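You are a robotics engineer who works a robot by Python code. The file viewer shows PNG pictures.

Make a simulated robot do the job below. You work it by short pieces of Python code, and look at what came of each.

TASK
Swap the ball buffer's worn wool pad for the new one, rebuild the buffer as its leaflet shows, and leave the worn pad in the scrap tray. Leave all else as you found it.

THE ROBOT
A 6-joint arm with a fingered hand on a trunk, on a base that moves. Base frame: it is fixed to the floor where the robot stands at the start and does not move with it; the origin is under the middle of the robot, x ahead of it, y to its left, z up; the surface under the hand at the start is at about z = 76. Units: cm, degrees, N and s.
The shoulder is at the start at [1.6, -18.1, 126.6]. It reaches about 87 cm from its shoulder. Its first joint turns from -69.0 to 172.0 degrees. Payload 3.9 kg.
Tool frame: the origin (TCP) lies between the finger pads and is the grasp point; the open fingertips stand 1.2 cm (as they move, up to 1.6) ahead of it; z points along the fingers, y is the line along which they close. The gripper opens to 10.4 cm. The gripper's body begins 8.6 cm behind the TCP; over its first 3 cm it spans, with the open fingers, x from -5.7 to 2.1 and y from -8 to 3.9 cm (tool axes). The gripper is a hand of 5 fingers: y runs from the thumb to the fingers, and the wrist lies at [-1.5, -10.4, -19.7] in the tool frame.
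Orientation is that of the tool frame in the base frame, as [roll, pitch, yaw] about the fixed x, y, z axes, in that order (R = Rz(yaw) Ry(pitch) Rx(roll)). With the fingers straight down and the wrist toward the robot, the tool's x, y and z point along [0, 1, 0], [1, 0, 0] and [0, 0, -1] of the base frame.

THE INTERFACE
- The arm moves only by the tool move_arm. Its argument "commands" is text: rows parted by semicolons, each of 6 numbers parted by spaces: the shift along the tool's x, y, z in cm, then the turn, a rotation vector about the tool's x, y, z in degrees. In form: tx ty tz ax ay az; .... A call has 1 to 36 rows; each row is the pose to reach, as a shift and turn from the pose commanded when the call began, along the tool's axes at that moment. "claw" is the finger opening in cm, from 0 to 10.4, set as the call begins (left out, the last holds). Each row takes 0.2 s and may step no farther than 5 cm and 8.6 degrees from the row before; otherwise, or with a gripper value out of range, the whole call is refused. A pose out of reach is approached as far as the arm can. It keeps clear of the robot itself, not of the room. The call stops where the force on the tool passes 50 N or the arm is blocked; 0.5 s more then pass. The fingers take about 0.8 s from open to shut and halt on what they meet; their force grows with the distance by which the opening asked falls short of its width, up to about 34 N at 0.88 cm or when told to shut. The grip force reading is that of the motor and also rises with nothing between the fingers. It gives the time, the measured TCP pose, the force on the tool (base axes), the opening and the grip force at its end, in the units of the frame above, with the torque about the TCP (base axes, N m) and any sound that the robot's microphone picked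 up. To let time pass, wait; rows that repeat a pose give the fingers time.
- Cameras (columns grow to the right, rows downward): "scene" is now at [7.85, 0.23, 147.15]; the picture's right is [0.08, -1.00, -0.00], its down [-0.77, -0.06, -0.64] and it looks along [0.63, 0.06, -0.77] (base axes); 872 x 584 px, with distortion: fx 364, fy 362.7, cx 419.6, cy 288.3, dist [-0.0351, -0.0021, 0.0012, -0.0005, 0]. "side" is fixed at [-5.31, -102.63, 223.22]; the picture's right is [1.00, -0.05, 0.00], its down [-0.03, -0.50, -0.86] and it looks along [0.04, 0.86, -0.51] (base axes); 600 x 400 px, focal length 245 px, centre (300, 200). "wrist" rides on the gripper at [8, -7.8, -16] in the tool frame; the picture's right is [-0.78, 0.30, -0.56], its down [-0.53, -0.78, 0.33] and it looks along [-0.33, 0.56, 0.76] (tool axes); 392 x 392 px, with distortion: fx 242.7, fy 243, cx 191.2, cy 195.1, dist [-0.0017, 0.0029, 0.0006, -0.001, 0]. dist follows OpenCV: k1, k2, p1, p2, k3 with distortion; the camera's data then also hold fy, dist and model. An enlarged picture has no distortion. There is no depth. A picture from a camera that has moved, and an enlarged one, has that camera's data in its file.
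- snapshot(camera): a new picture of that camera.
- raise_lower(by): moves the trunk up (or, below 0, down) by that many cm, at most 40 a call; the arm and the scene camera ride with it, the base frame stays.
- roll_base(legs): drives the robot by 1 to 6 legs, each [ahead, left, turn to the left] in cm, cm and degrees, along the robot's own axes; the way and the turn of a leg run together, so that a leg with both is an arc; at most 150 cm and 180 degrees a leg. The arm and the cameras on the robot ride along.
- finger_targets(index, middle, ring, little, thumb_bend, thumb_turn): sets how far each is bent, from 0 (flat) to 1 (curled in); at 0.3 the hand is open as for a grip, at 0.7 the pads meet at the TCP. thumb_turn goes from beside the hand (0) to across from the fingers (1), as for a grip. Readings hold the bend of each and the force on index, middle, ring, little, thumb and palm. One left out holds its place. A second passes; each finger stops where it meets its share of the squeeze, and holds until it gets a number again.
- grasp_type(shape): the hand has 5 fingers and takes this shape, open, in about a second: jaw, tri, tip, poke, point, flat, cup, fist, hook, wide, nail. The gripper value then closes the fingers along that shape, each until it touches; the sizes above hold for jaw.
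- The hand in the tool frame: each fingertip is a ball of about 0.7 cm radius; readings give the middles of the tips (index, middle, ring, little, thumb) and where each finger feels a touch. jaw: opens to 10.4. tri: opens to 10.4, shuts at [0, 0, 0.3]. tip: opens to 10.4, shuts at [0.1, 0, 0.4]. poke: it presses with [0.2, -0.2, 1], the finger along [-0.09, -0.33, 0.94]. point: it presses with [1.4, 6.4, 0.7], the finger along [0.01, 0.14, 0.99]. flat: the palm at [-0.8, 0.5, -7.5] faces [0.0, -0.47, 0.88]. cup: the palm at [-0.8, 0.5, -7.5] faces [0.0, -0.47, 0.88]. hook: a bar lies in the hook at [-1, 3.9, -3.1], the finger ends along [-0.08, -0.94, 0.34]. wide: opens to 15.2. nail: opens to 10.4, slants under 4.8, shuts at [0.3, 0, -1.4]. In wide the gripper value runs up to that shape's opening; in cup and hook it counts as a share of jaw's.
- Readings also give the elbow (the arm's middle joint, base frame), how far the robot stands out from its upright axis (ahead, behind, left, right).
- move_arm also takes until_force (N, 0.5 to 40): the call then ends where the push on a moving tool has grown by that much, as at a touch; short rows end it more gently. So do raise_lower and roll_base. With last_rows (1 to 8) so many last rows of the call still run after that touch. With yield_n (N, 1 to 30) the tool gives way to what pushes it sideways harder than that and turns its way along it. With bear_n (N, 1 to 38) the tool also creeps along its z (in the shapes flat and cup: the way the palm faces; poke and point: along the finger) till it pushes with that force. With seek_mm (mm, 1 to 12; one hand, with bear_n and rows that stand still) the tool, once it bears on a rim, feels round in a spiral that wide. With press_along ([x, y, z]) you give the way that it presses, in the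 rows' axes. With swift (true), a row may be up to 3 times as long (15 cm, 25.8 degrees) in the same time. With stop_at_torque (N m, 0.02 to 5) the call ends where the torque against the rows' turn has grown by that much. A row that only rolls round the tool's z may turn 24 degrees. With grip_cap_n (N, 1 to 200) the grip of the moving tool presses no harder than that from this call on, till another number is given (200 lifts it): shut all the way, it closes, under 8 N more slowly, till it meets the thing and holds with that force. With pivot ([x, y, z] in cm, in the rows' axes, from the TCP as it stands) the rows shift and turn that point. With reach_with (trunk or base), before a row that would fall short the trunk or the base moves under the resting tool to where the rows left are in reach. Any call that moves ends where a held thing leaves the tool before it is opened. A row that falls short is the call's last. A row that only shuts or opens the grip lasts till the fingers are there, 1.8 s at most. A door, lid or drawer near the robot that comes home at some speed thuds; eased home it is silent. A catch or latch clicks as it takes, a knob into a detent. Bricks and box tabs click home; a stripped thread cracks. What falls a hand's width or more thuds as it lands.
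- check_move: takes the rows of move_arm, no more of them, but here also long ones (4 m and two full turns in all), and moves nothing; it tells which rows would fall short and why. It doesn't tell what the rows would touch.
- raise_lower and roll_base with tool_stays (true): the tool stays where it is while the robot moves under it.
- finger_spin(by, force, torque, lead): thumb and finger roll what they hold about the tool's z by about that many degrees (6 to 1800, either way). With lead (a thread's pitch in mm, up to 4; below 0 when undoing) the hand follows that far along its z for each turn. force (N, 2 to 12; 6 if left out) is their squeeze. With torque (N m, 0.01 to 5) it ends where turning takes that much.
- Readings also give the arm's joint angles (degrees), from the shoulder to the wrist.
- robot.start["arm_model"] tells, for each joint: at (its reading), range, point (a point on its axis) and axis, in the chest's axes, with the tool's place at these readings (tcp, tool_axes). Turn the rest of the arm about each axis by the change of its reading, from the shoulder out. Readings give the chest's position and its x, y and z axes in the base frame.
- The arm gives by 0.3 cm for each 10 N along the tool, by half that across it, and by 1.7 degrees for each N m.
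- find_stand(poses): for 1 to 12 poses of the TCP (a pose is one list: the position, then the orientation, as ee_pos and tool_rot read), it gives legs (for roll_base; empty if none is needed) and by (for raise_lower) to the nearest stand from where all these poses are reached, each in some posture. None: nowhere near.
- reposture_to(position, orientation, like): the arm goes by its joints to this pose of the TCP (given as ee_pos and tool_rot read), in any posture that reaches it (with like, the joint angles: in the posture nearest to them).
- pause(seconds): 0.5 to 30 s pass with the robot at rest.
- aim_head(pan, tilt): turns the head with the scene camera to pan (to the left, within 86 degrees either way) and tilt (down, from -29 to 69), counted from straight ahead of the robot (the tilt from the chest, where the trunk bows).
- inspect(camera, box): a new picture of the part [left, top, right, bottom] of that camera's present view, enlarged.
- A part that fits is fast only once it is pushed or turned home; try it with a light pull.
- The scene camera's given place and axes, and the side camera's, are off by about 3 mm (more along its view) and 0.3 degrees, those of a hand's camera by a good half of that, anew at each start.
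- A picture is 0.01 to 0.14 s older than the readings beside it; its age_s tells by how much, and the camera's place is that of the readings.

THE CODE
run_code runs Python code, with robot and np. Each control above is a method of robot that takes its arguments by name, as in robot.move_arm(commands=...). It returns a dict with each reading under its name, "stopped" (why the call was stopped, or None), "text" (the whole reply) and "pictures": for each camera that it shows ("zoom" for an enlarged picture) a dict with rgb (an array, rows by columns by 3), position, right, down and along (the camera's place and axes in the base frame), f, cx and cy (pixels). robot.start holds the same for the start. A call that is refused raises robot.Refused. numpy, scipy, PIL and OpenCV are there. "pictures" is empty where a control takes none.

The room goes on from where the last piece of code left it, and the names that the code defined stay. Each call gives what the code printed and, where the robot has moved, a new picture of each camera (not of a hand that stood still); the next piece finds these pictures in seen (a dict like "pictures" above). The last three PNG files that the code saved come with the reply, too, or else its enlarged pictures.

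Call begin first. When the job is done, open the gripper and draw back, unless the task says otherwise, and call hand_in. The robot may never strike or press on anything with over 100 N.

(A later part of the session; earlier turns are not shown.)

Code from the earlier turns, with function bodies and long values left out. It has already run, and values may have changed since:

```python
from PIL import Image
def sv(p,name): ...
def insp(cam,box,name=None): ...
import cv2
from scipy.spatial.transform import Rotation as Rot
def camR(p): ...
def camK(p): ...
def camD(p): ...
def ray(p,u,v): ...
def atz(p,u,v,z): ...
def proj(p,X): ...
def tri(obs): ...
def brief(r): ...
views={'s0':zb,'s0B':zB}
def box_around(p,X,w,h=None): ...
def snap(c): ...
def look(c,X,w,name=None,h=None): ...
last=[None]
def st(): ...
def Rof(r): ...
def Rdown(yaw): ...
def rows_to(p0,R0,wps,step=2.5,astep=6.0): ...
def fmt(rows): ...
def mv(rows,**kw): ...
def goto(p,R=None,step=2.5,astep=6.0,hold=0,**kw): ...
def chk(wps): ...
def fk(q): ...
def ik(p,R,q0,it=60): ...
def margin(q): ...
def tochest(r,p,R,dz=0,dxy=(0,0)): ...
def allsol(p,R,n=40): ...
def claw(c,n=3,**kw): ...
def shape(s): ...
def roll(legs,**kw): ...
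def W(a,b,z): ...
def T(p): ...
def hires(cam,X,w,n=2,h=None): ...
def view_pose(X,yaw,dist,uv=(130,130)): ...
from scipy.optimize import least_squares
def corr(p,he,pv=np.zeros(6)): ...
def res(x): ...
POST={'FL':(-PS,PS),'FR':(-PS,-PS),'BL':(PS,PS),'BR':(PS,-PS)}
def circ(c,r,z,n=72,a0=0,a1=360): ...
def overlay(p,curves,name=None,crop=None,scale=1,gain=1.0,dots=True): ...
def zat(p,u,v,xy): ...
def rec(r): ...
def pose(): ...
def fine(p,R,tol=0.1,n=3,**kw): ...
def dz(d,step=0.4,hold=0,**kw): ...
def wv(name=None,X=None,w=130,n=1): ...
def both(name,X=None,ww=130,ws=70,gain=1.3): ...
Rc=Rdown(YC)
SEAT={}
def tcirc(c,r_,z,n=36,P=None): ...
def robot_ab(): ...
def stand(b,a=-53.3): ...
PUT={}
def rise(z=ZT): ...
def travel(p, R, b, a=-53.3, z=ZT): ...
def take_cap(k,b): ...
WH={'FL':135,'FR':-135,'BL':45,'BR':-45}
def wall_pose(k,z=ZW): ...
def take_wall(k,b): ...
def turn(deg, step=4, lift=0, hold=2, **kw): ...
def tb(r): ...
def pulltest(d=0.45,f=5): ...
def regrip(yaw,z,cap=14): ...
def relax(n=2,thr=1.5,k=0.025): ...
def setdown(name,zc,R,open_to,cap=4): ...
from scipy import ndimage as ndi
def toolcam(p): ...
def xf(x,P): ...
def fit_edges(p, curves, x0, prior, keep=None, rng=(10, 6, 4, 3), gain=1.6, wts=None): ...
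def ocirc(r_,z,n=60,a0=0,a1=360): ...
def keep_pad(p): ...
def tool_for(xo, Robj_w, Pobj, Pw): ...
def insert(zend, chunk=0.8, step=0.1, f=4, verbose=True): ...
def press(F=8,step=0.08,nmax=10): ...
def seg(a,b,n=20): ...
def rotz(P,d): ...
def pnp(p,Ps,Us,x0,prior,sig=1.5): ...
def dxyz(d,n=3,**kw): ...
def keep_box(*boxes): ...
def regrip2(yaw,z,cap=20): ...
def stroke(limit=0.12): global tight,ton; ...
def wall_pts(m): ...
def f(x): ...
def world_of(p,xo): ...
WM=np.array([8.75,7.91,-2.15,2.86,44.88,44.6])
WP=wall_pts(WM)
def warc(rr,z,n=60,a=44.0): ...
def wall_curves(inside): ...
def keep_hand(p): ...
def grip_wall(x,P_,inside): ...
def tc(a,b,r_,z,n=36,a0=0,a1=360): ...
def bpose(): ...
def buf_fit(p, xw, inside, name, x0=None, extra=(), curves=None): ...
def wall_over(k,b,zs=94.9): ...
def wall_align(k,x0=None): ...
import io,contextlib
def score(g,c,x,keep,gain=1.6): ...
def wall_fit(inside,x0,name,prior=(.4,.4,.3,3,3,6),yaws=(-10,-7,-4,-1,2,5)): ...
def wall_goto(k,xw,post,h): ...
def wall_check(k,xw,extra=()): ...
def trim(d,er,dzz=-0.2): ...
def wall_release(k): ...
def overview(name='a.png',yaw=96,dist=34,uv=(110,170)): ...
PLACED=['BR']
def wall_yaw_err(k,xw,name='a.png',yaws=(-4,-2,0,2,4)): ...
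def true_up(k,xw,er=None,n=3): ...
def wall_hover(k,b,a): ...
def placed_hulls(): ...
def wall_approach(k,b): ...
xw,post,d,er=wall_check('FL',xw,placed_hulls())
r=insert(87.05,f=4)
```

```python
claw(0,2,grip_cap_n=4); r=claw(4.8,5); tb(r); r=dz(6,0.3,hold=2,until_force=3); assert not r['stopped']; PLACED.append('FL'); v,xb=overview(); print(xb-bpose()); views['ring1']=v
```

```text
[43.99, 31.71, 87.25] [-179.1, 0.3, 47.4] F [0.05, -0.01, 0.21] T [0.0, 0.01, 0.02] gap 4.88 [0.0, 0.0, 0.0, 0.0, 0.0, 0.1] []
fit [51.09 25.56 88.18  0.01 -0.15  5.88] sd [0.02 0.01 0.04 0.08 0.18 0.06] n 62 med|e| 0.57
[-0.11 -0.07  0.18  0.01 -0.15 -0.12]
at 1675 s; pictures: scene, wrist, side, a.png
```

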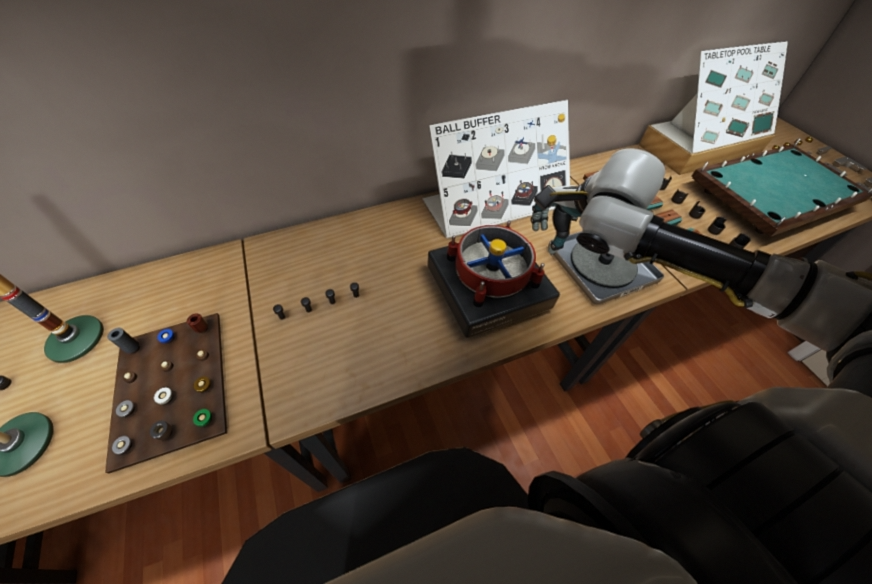

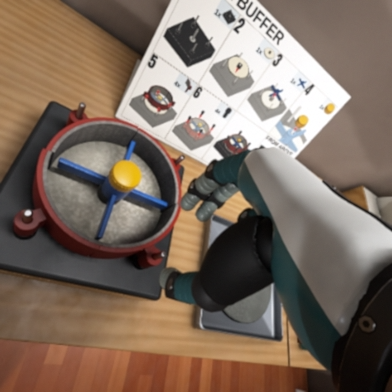

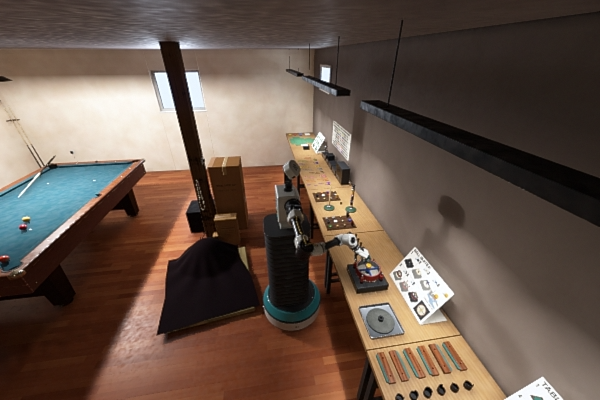

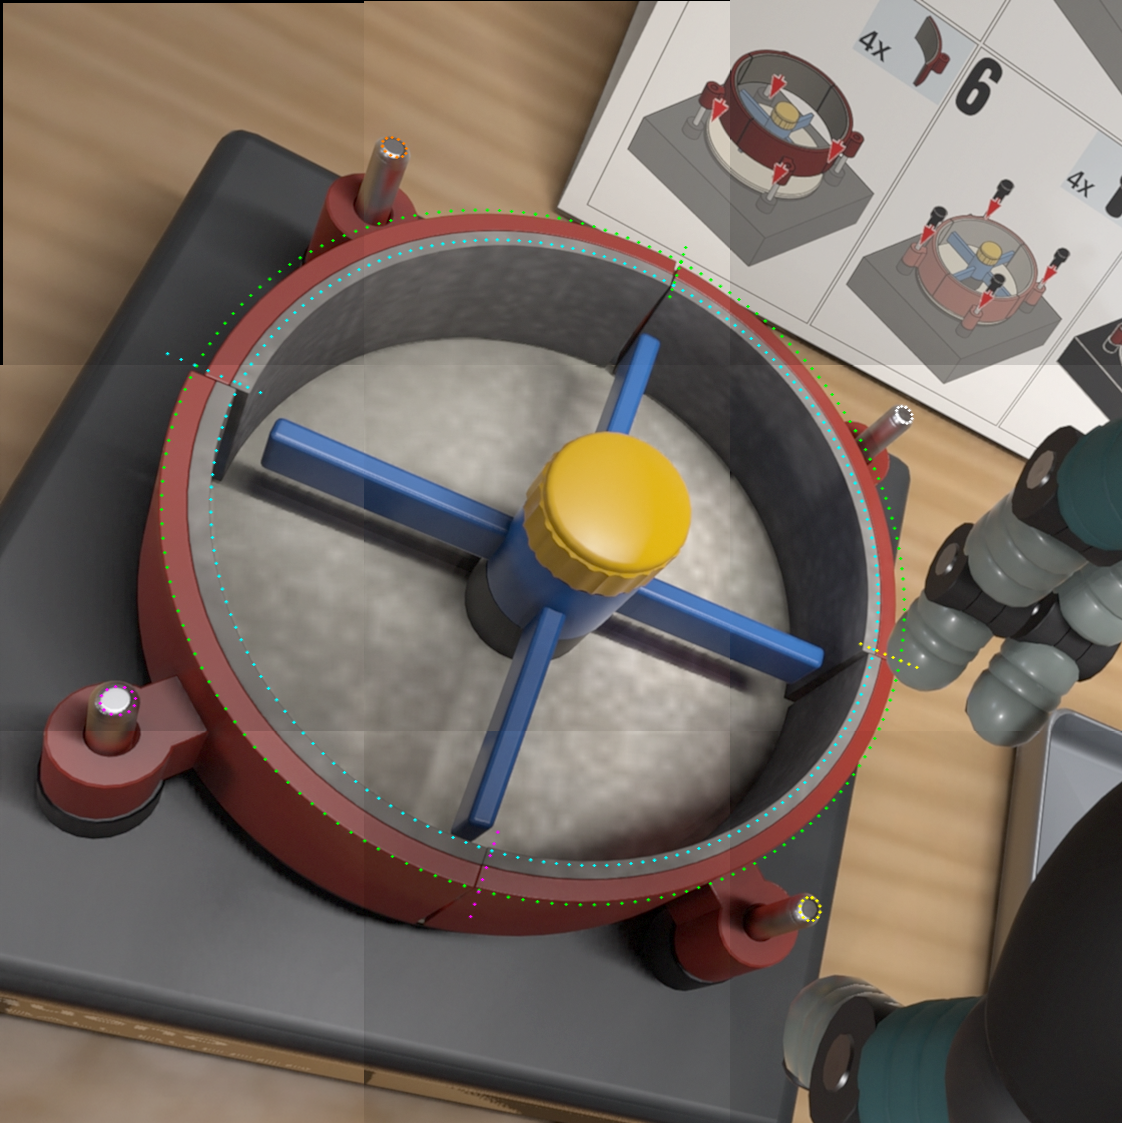

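```python
print(WH,WM,WP)
print(last[0]['joint angles'],last[0]['ee_pos'],last[0]['tool_rot'])
Image.fromarray(views['w1']['rgb']).save('b.png'); print(views.keys())
```

```text
{'FL': 135, 'FR': -135, 'BL': 45, 'BR': -45} [ 8.75  7.91 -2.15  2.86 44.88 44.6 ] {'h': array([0., 0., 0.]), 'Lto': array([ 6.17, -4.1 , -2.15]), 'Lbo': array([ 6.14, -4.07,  2.86]), 'Lti': array([ 5.58, -4.7 , -2.15]), 'Lbi': array([ 5.55, -4.67,  2.86]), 'Rto': array([-6.17, -4.1 , -2.15]), 'Rbo': array([-6.14, -4.07,  2.86]), 'Rti': array([-5.58, -4.7 , -2.15]), 'Rbi': array([-5.55, -4.67,  2.86])}
[-13.4, 78.7, 0.0, 118.4, 45.4, -56.8, 50.5] [42.91, 20.76, 100.92] [-179.9, 0.1, 84.3]
dict_keys(['s0', 's0B', 's1', 's2', 'w1', 'w3', 'w4', 'w2', 'w5', 'w6', 'tray_s', 'p1', 'p2', 'w7', 'w8', 'w9', 'm1', 'm2', 'ring1'])
at 1675 s; pictures: b.png
```

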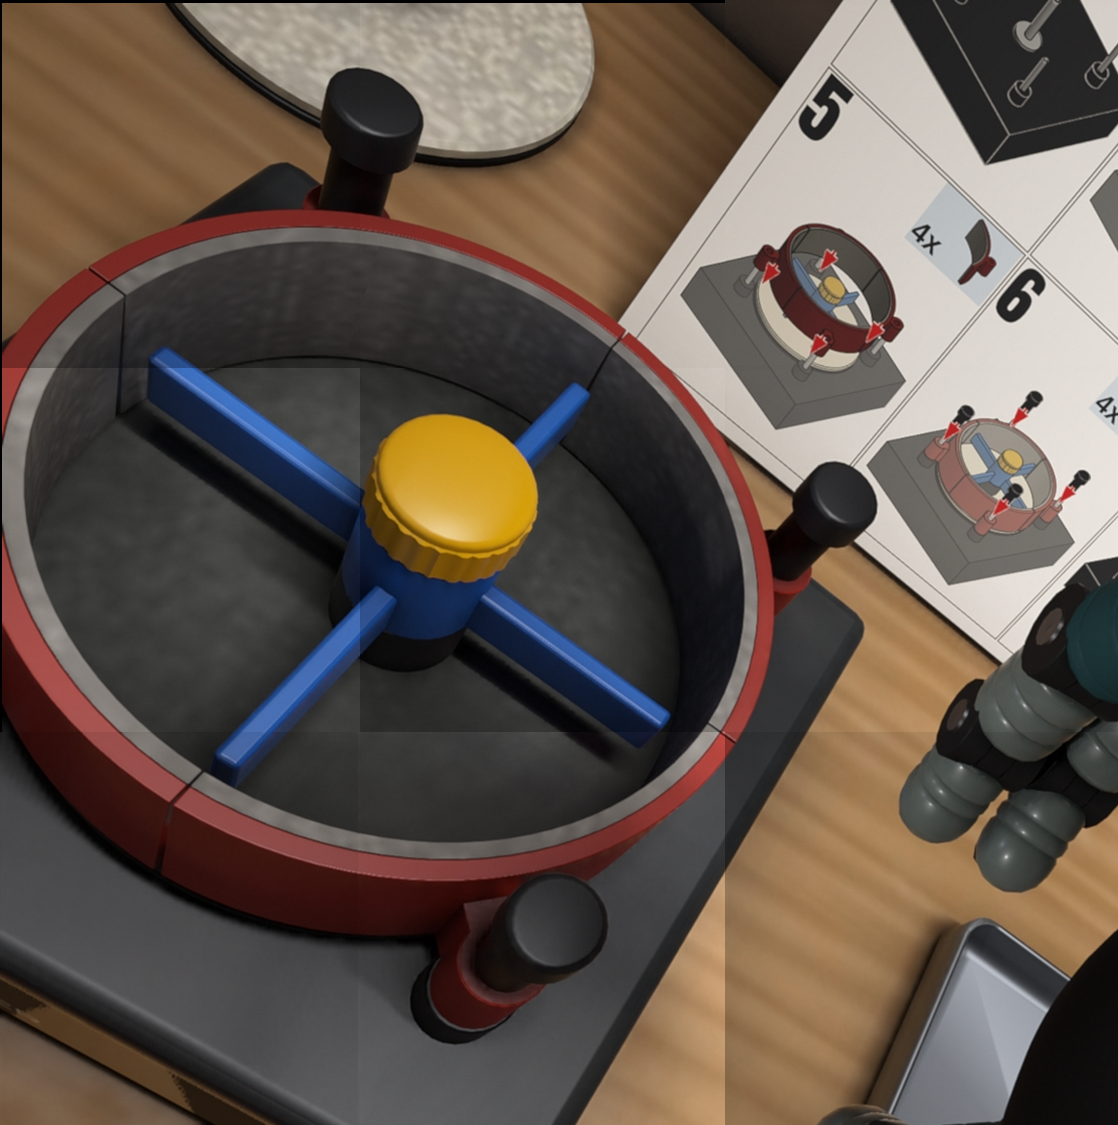

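```python
def ring_fit(v,xb,name='a.png',keep=None):
    out={};cur=[]
    for k in POST:
        h=WH[k]; pc=np.array([*POST[k],0])
        cv_=[tc(0,0,r_,90.2,50,h-43,h+43)-pc for r_ in (8.75,7.91)]
        for s in(-44.85,44.85):
            t=np.radians(h+s); cv_.append(seg([8.0*np.cos(t),8.0*np.sin(t),2.2],[8.68*np.cos(t),8.68*np.sin(t),2.2],5)-pc)
        x0=np.r_[xf(xb,pc)[0],xb[3:]]
        with contextlib.redirect_stdout(io.StringIO()):
            x=fit_edges(v,cv_[:2],x0,np.array([.06,.06,.04,.15,.15,3]),keep,rng=(9,6,4,3))
        out[k]=x-x0; cur+=[xf(x,c) for c in cv_]; print(k,(x-x0).round(2))
    overlay(v,cur,name,gain=1.4); return out
xb2=fit_edges(v,[tc(0,0,8.75,90.2,180),tc(0,0,7.91,90.2,180)]+[tc(*POST[k],0.27,90.65,12) for k in POST],xb,np.array([.2,.2,.2,.2,.2,.1]),rng=(8,6,4,3))
o=ring_fit(v,xb2)
```

```text
fit [51.13 25.62 88.01  0.1   0.39  6.  ] sd [0.01 0.01 0.02 0.12 0.11 0.09] n 328 med|e| 0.89
FL [-0.    0.    0.03 -0.01 -0.03 -0.1 ]
FR [ 0.    0.    0.03 -0.04 -0.04 -0.15]
BL [ 0.01  0.01  0.02 -0.36 -0.02 -0.66]
BR [-0.03  0.03 -0.01 -0.16 -0.08 -0.77]
at 1675 s; pictures: a.png
```

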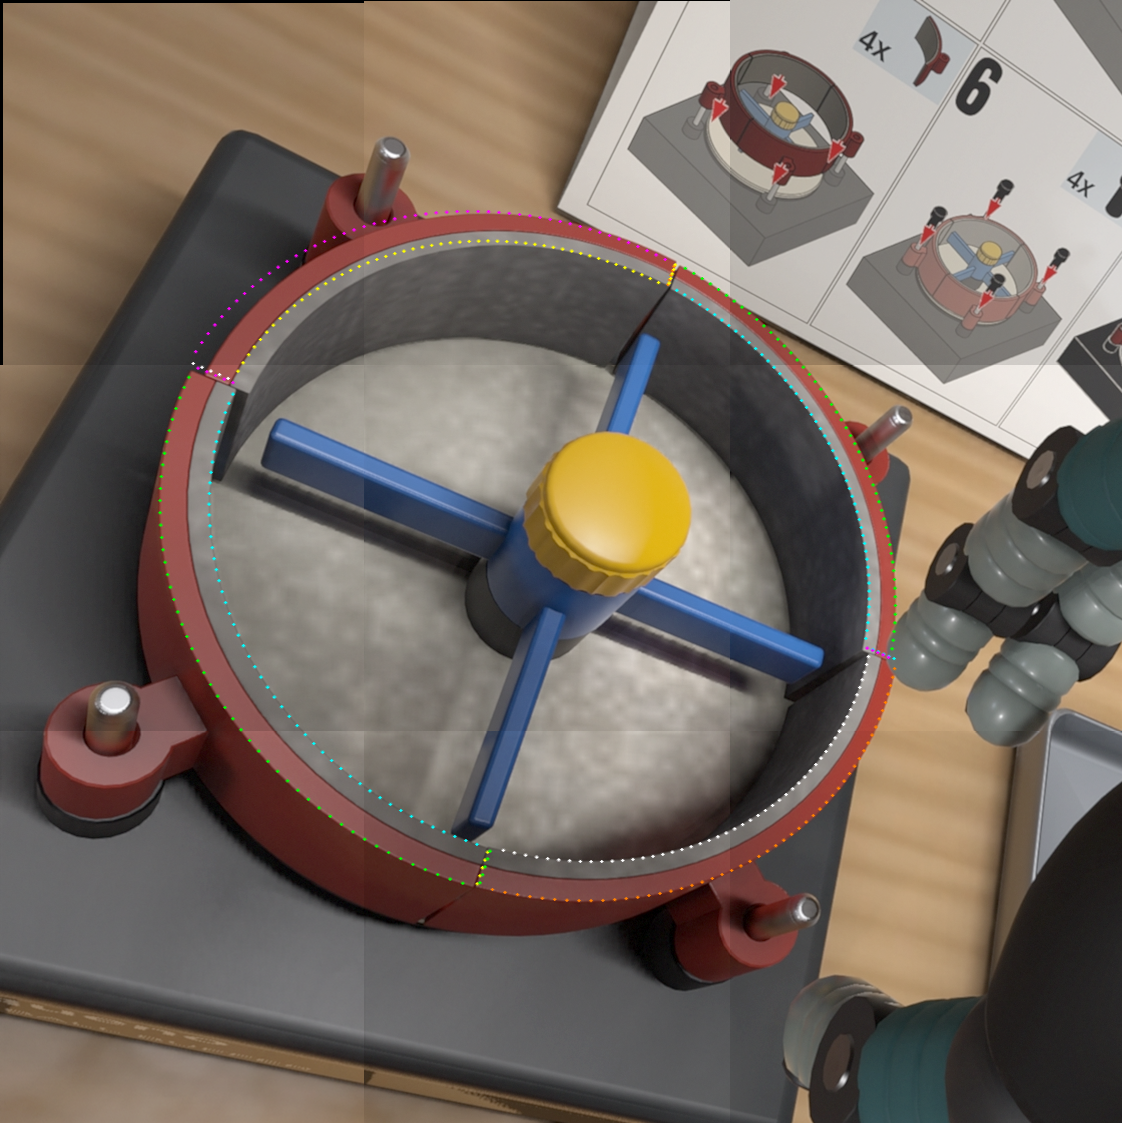

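```python
p,R,_=wall_pose('BL',87.6); claw(5.2,1); travel(p,R,32,z=98); goto(p+[0,0,5],R,step=0.8,hold=2); fine(p+[0,0,5],R,n=2); r=dz(-5,0.25,hold=2,until_force=3); tb(r); assert not r['stopped']; fine(p,R,n=2,until_force=3); st()
P_=pose(); hw=W(*POST['BL'],88.0); x0=np.r_[P_[1].T@(hw-P_[0]),Rot.from_matrix(P_[1].T@R).as_rotvec(degrees=True)]; print(x0)
xw,er=wall_yaw_err('BL',x0)
```

```text
[57.2, 33.36, 87.65] [-179.9, -0.1, 140.7] F [0.19, 0.18, 0.14] T [-0.01, 0.02, 0.02] gap 5.15 [0.0, 0.1, 0.0, 0.0, 0.0, 0.0] []
[-0.05  0.87 -0.45 -0.14 -0.2   0.09]
scores [(np.float64(15.8), np.float64(-1.0)), (np.float64(14.1), np.float64(-0.4)), (np.float64(12.0), np.float64(-1.8)), (np.float64(10.1), np.float64(-3.9)), (np.float64(8.7), np.float64(3.4))]
fit [ 0.14  0.94 -0.46 -1.89 -0.12 -1.08] sd [0.02 0.01 0.03 0.11 0.19 0.07] n 163 med|e| 0.97
needs [-1.4   1.04 -1.37] sleeve top [ 7.19  7.47 88.01]
at 1691 s; pictures: scene, wrist, side, a.png
```

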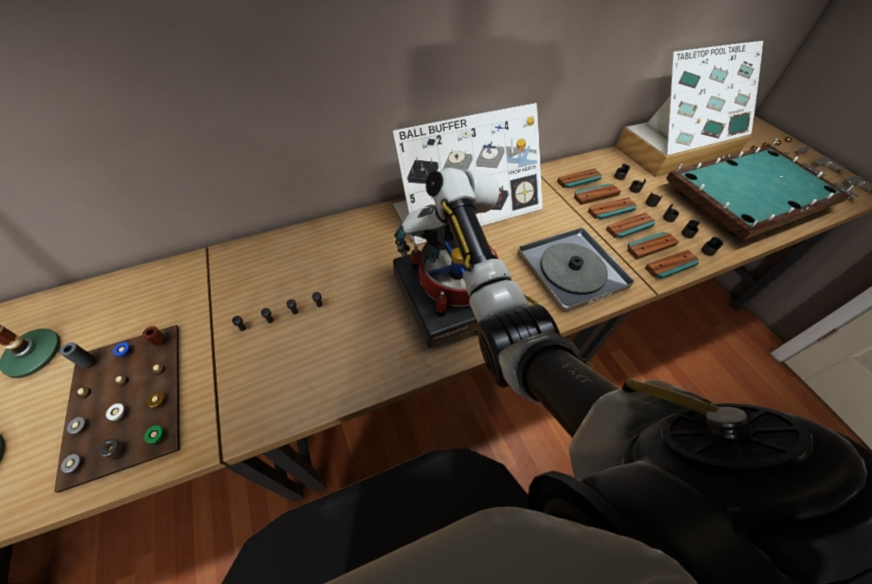

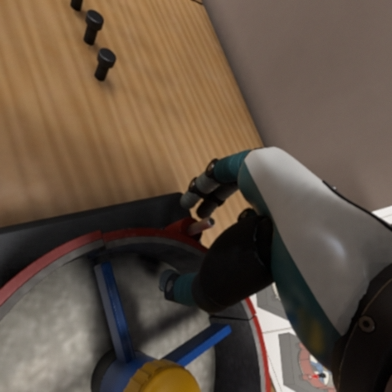

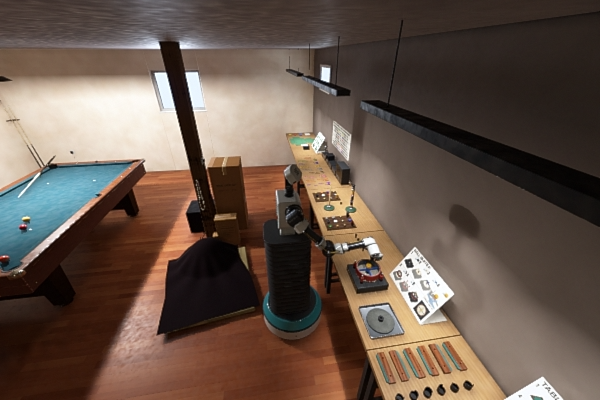

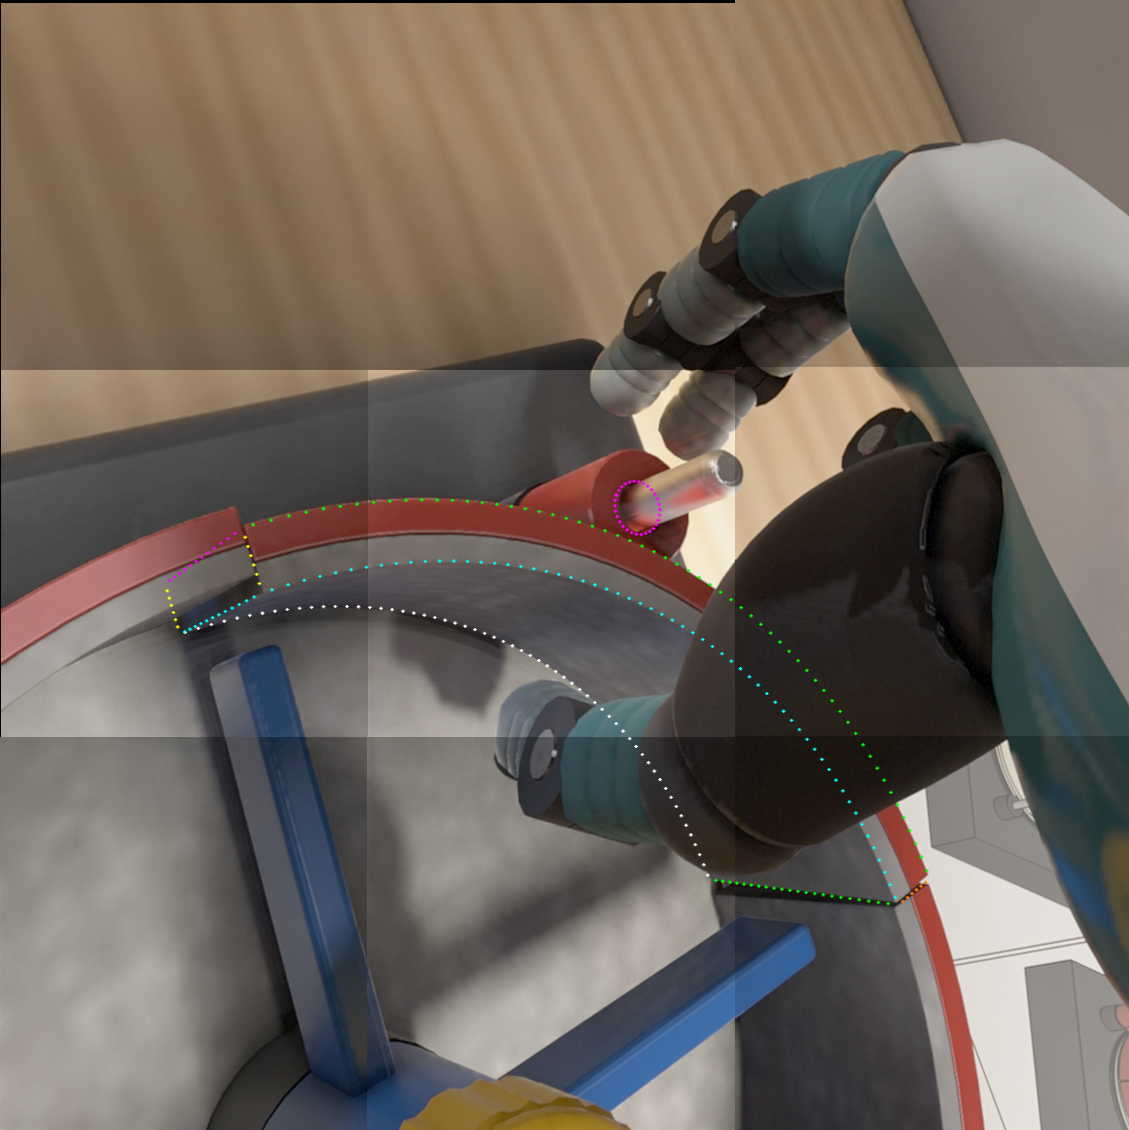

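```python
dxyz(pose()[1]@[xw[0]*0.7,0,0]); r=claw(0,8,grip_cap_n=8); tb(r); relax(2,thr=1.0); xw,er=wall_yaw_err('BL',np.array([0,0.8,-0.45,-0.5,0,0]))
```

```text
[57.07, 33.1, 87.5] [-179.9, -0.3, 141.2] F [0.25, 0.35, 0.1] T [-0.04, -0.02, 0.01] gap 2.88 [1.9, 3.5, 0.0, 0.0, 5.0, 0.1] []
scores [(np.float64(14.4), np.float64(0.4)), (np.float64(14.2), np.float64(0.4)), (np.float64(11.7), np.float64(-2.9)), (np.float64(8.7), np.float64(3.9)), (np.float64(8.1), np.float64(-5.2))]
fit [ 0.08  0.92 -0.4  -1.16  0.63  0.36] sd [0.02 0.01 0.03 0.11 0.23 0.09] n 159 med|e| 0.98
needs [-1.31  0.07  0.01] sleeve top [ 7.28  7.47 87.94]
at 1695 s; pictures: scene, wrist, side, a.png
```

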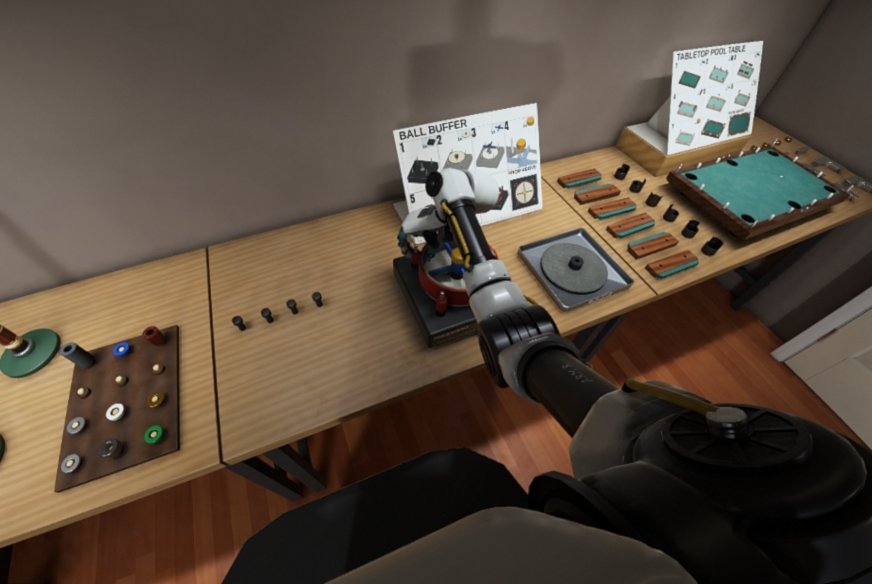

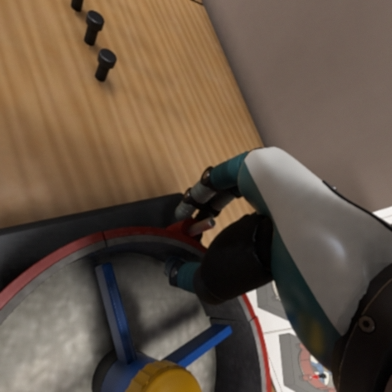

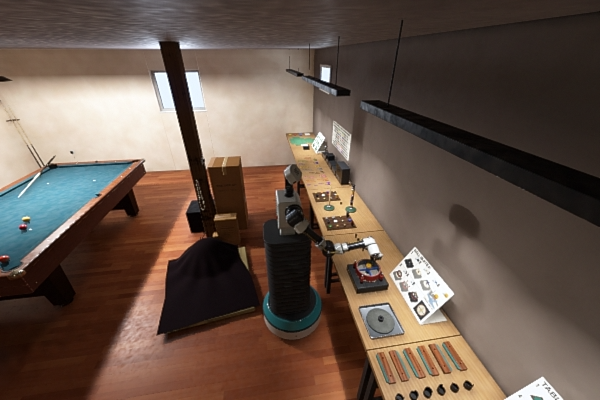

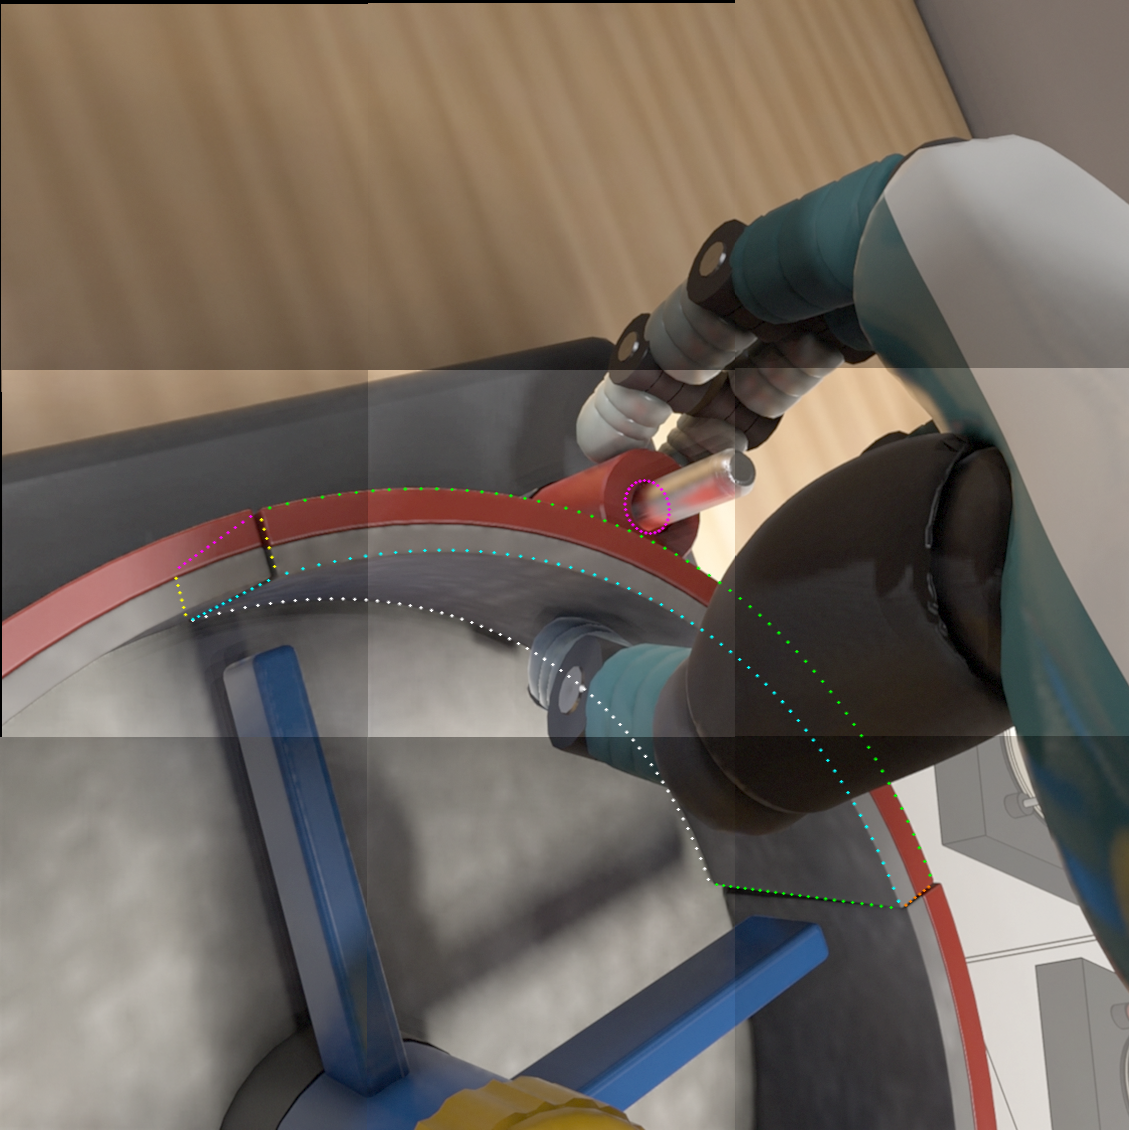

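```python
claw(0,2,grip_cap_n=3); r=claw(5.2,5); tb(r); st(); wv('a.png',np.array(last[0]['ee_pos'])-[0,0,1.5],270,3)
```

```text
[57.07, 33.09, 87.51] [-179.8, -0.2, 141.0] F [0.08, 0.14, 0.3] T [0.01, 0.0, 0.0] gap 5.31 [0.0, 0.1, 0.1, 0.1, 0.1, 0.0] []
at 1698 s; pictures: scene, wrist, side, a.png
```

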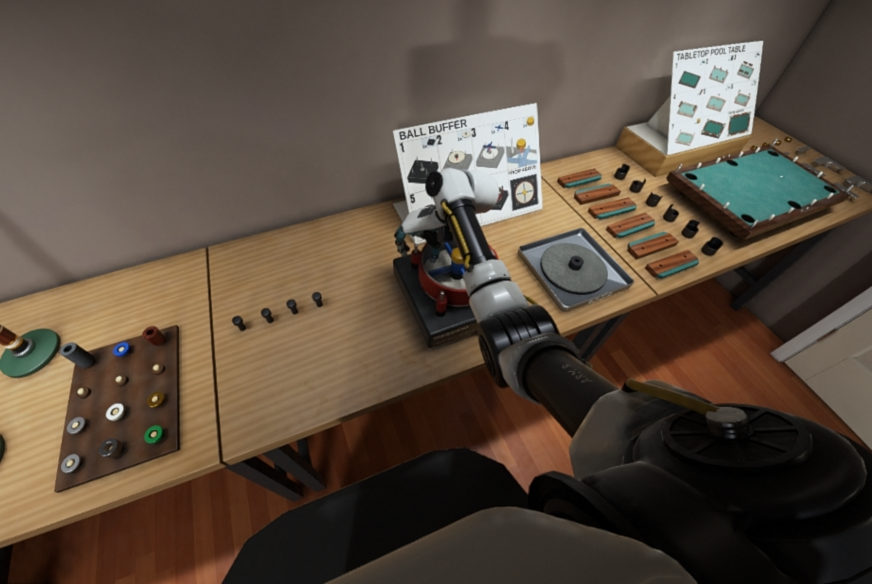

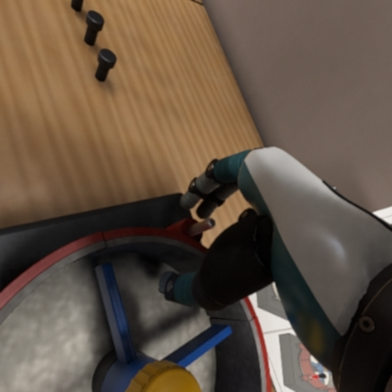

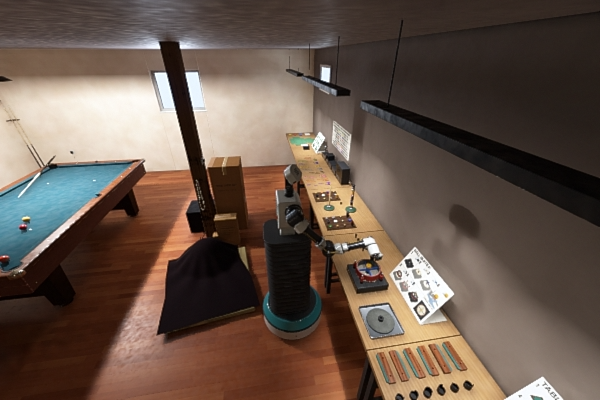

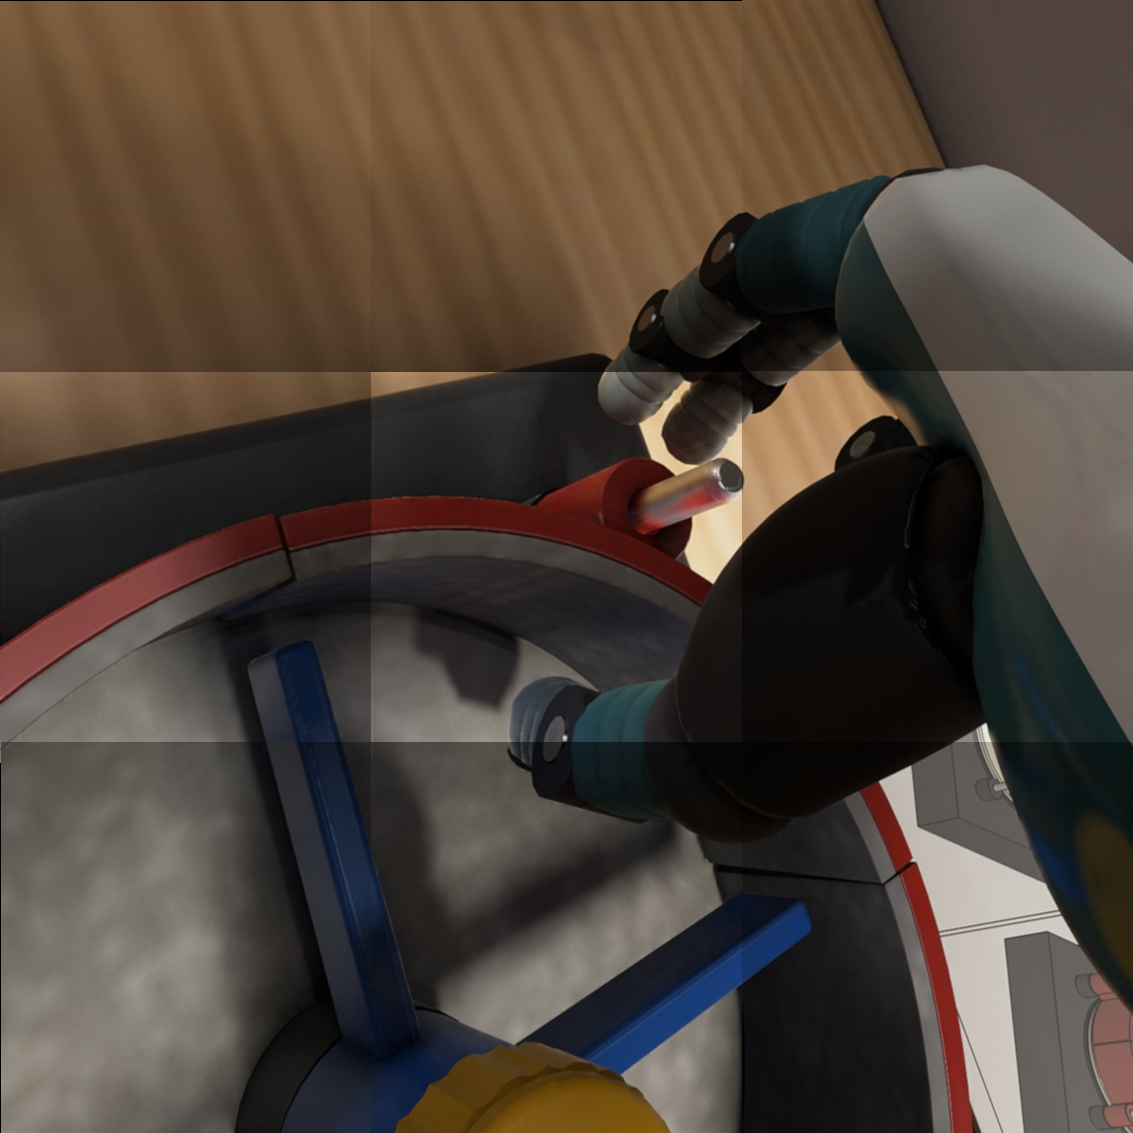

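```python
r=dz(6,0.3,hold=1,until_force=3); assert not r['stopped']
print({k:(v[0].round(2),T(v[0]).round(2)) for k,v in PUT.items() if 'cap' in k}, {k:v[0].round(2) for k,v in SEAT.items() if 'cap' in k})
pp,Rp=PUT['capBR']; claw(4.0,1); travel(pp,Rc,56,z=98); goto([pp[0],pp[1],86],Rc,step=1.5); goto([pp[0],pp[1],83.0],Rc,step=0.6,until_force=4,hold=2); st(); P_=pose(); print(P_[0])
pc=hires('wrist',np.array([pp[0],pp[1],79.5]),120,2); Image.fromarray(np.uint8(255*(pc['rgb']/255.)**(1/1.8))).save('a.png'); print(pc['rgb'].shape)
```

```text
{'capFL': (array([55.87, 76.36, 80.18]), array([ 9.95, 49.97, 80.18])), 'capFR': (array([56.32, 70.48, 80.11]), array([ 9.78, 44.07, 80.11])), 'capBL': (array([57.15, 64.34, 80.1 ]), array([ 9.96, 37.88, 80.1 ])), 'capBR': (array([57.73, 58.54, 80.17]), array([ 9.93, 32.05, 80.17]))} {'capFL': array([43.17, 32.07, 92.  ]), 'capFR': array([44.69, 17.71, 91.94]), 'capBL': array([57.63, 33.64, 91.96]), 'capBR': array([59.22, 19.16, 91.98])}
[57.68 58.6  83.06]
(752, 752, 3)
at 1714 s; pictures: scene, wrist, side, a.png
```

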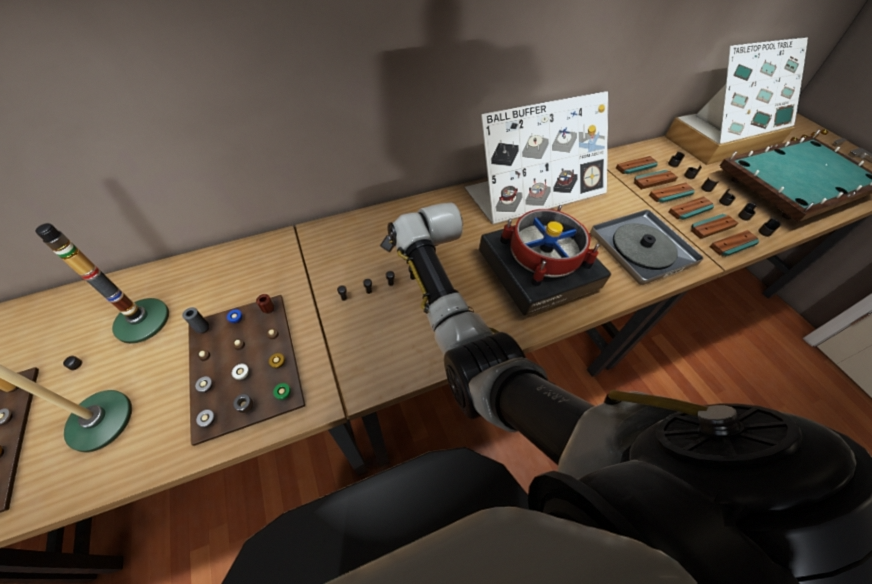

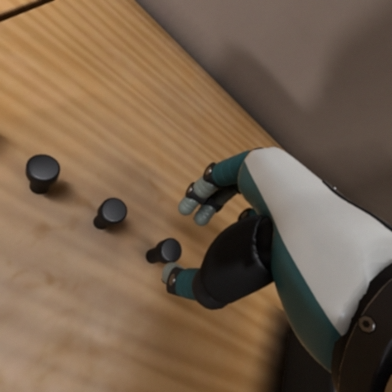

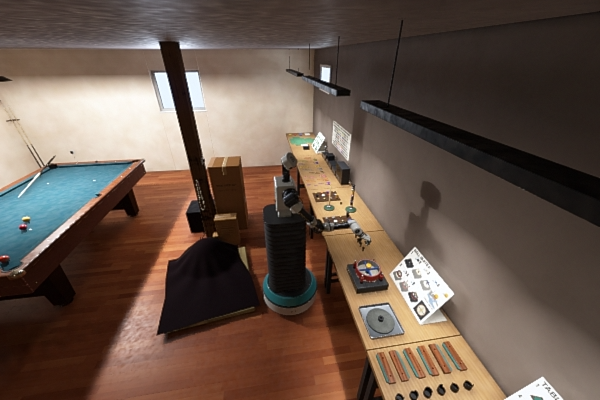

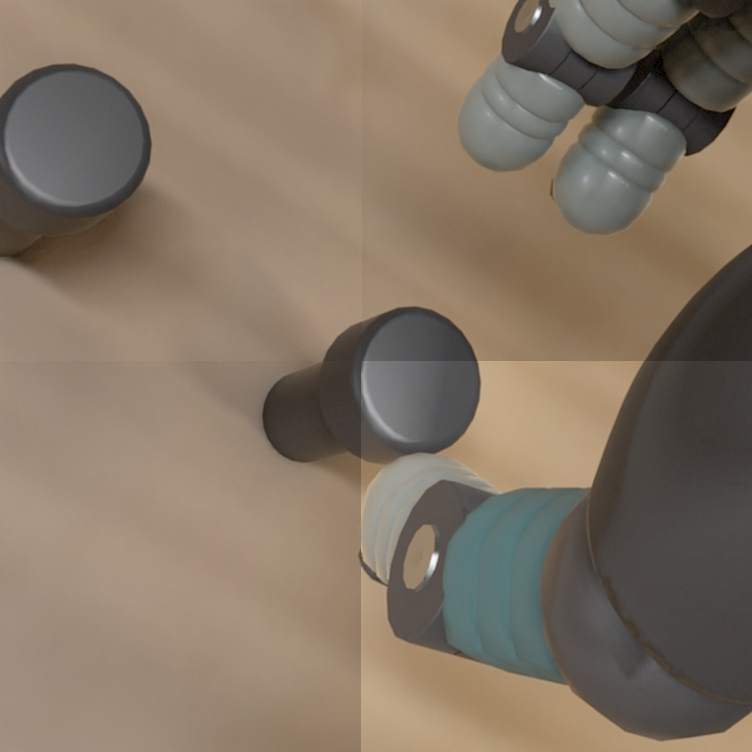

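```python
def cap_sil(g,x,D,n=16):
    # object frame: origin at the middle of the top face, z toward the open end; D=(r1,h1,r2,L)
    r1,h1,r2,L=D; Ro=Rot.from_rotvec(x[3:],degrees=True).as_matrix(); c=Ro.T@(np.array(g['position'])-x[:3])
    phi=np.arctan2(c[1],c[0]); rho=np.hypot(c[0],c[1])
    def arc(r,z,a0,a1,n): t=np.linspace(a0,a1,n); return np.c_[r*np.cos(t),r*np.sin(t),np.full(n,z)]
    a1=np.arccos(r1/rho); a2=np.arccos(r2/rho)
    C=[arc(r1-0.04,0.07,phi+a1,phi+2*np.pi-a1,2*n),arc(r1-0.02,h1,phi-a1,phi+a1,2*n),arc(r2-0.02,L,phi-a2,phi+a2,2*n)]
    for s in(1,-1):
        C.append(np.array([[r1*np.cos(phi+s*a1),r1*np.sin(phi+s*a1),z] for z in np.linspace(0.2,h1-0.1,6)]))
        C.append(np.array([[r2*np.cos(phi+s*a2),r2*np.sin(phi+s*a2),z] for z in np.linspace(h1+1.3,L-0.1,10)]))
    return C
pc=hires('wrist',np.array([*W(10,38,79)]),240,3); g=toolcam(pc)
D0=np.array([1.12,1.25,0.72,4.15])
def capx0(k,top=80.42):
    P_=pose(); pp=PUT['cap'+k][0]; return np.r_[P_[1].T@(np.r_[pp[:2],top]-P_[0]),Rot.from_matrix(P_[1].T@Rc).as_rotvec(degrees=True)]
overlay(g,[xf(capx0(k),c) for k in('BR','BL','FR') for c in cap_sil(g,capx0(k),D0)],'a.png',gain=1.8)
```

```text
at 1714 s; pictures: a.png
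```

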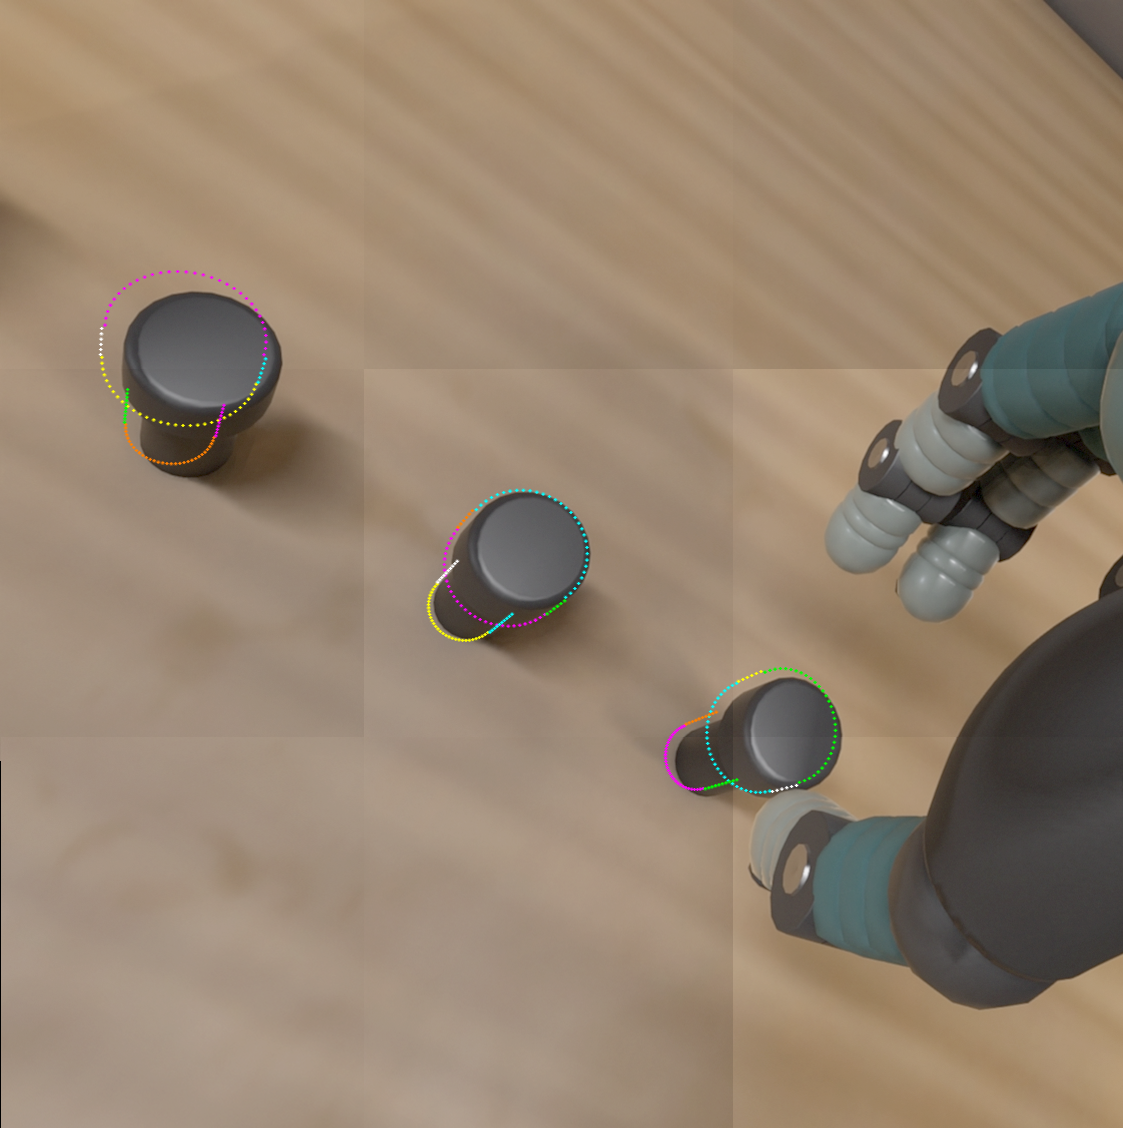

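```python
def edge_pts(g,im,curves3,Rg,keep=None,signed=0,cen=None,thr=5):
    H,Wd=im.shape[:2]; out=[]
    for ci,c in enumerate(curves3):
        uv=proj(g,c);t=np.gradient(uv,axis=0);t/=np.linalg.norm(t,axis=1)[:,None]+1e-9;nr=np.c_[-t[:,1],t[:,0]]
        for pi,(u,n) in enumerate(zip(uv,nr)):
            if not(Rg+2<u[0]<Wd-Rg-2 and Rg+2<u[1]<H-Rg-2): continue
            if keep is not None and not keep(u): continue
            s=np.arange(-Rg-1,Rg+1.01,0.5);pts=u+s[:,None]*n
            v=np.stack([ndi.map_coordinates(im[...,k],[pts[:,1],pts[:,0]],order=1) for k in range(3)],1)
            gg=np.linalg.norm(v[4:]-v[:-4],axis=1)*np.exp(-0.5*(s[2:-2]/(1.2*Rg))**2);j=gg.argmax()
            if gg[j]<thr or j in(0,len(gg)-1): continue
            out.append((ci,pi,n,u+s[2+j]*n))
    return out
def prep(g,gain=1.8): im=255*(g['rgb']/255.)**(1/gain); return np.dstack([ndi.gaussian_filter(im[...,c],1.0) for c in range(3)])
def cap_vis(g,x,D):
    # outline with the parts hidden by the cap itself left out
    C=cap_sil(g,x,D); hh=cv2.convexHull(proj(g,xf(x,np.vstack([ocirc(D[0],0.1,30),ocirc(D[0],D[1],30)]))).astype(np.float32))
    hs=cv2.convexHull(proj(g,xf(x,np.vstack([ocirc(D[2],D[1],30),ocirc(D[2],D[3],30)]))).astype(np.float32))
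    ok=[]
    for i,c in enumerate(C):
        uv=proj(g,xf(x,c)); h=hs if i==1 else hh if i in(2,4,6) else None
        ok.append([True if h is None else cv2.pointPolygonTest(h,(float(u[0]),float(u[1])),True)<-4 for u in uv])
    return ok
im=prep(g); P_=pose(); ks=['BR','BL','FR']; rv=Rot.from_matrix(P_[1].T@Rc).as_rotvec(degrees=True)
def xs(q): return [np.r_[P_[1].T@(np.r_[q[4+2*i:6+2*i],76.3+q[3]]-P_[0]),rv] for i in range(3)]
q=np.r_[D0,PUT['capBR'][0][:2]+[0,-0.15],PUT['capBL'][0][:2],PUT['capFR'][0][:2]+[0,-0.35]]; kh=keep_hand(g)
for Rg in (18,12,8,5,3):
    E=[]
    for x in xs(q):
        ok=cap_vis(g,x,q[:4]); E.append([e for e in edge_pts(g,im,[xf(x,c) for c in cap_sil(g,x,q[:4])],Rg,kh) if ok[e[0]][e[1]]])
    def f(q):
        res=[]
        for x,Ee in zip(xs(q),E):
            U=[proj(g,xf(x,c)) for c in cap_sil(g,x,q[:4])]; res+=[(U[ci][pi]-u)@n for ci,pi,n,u in Ee]
        return np.array(res)
    q=least_squares(f,q,loss='soft_l1',f_scale=1).x
print(q,np.median(np.abs(f(q)))); overlay(g,[xf(x,c) for x in xs(q) for c in cap_sil(g,x,q[:4])],'a.png',gain=1.8); DC=q[:4].copy(); CAPXY={k:q[4+2*i:6+2*i] for i,k in enumerate(ks)}
```

```text
[ 1.1   1.2   0.75  4.02 57.76 58.28 57.24 64.27 56.31 70.13] 0.423902637038496
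at 1714 s; pictures: a.png
```

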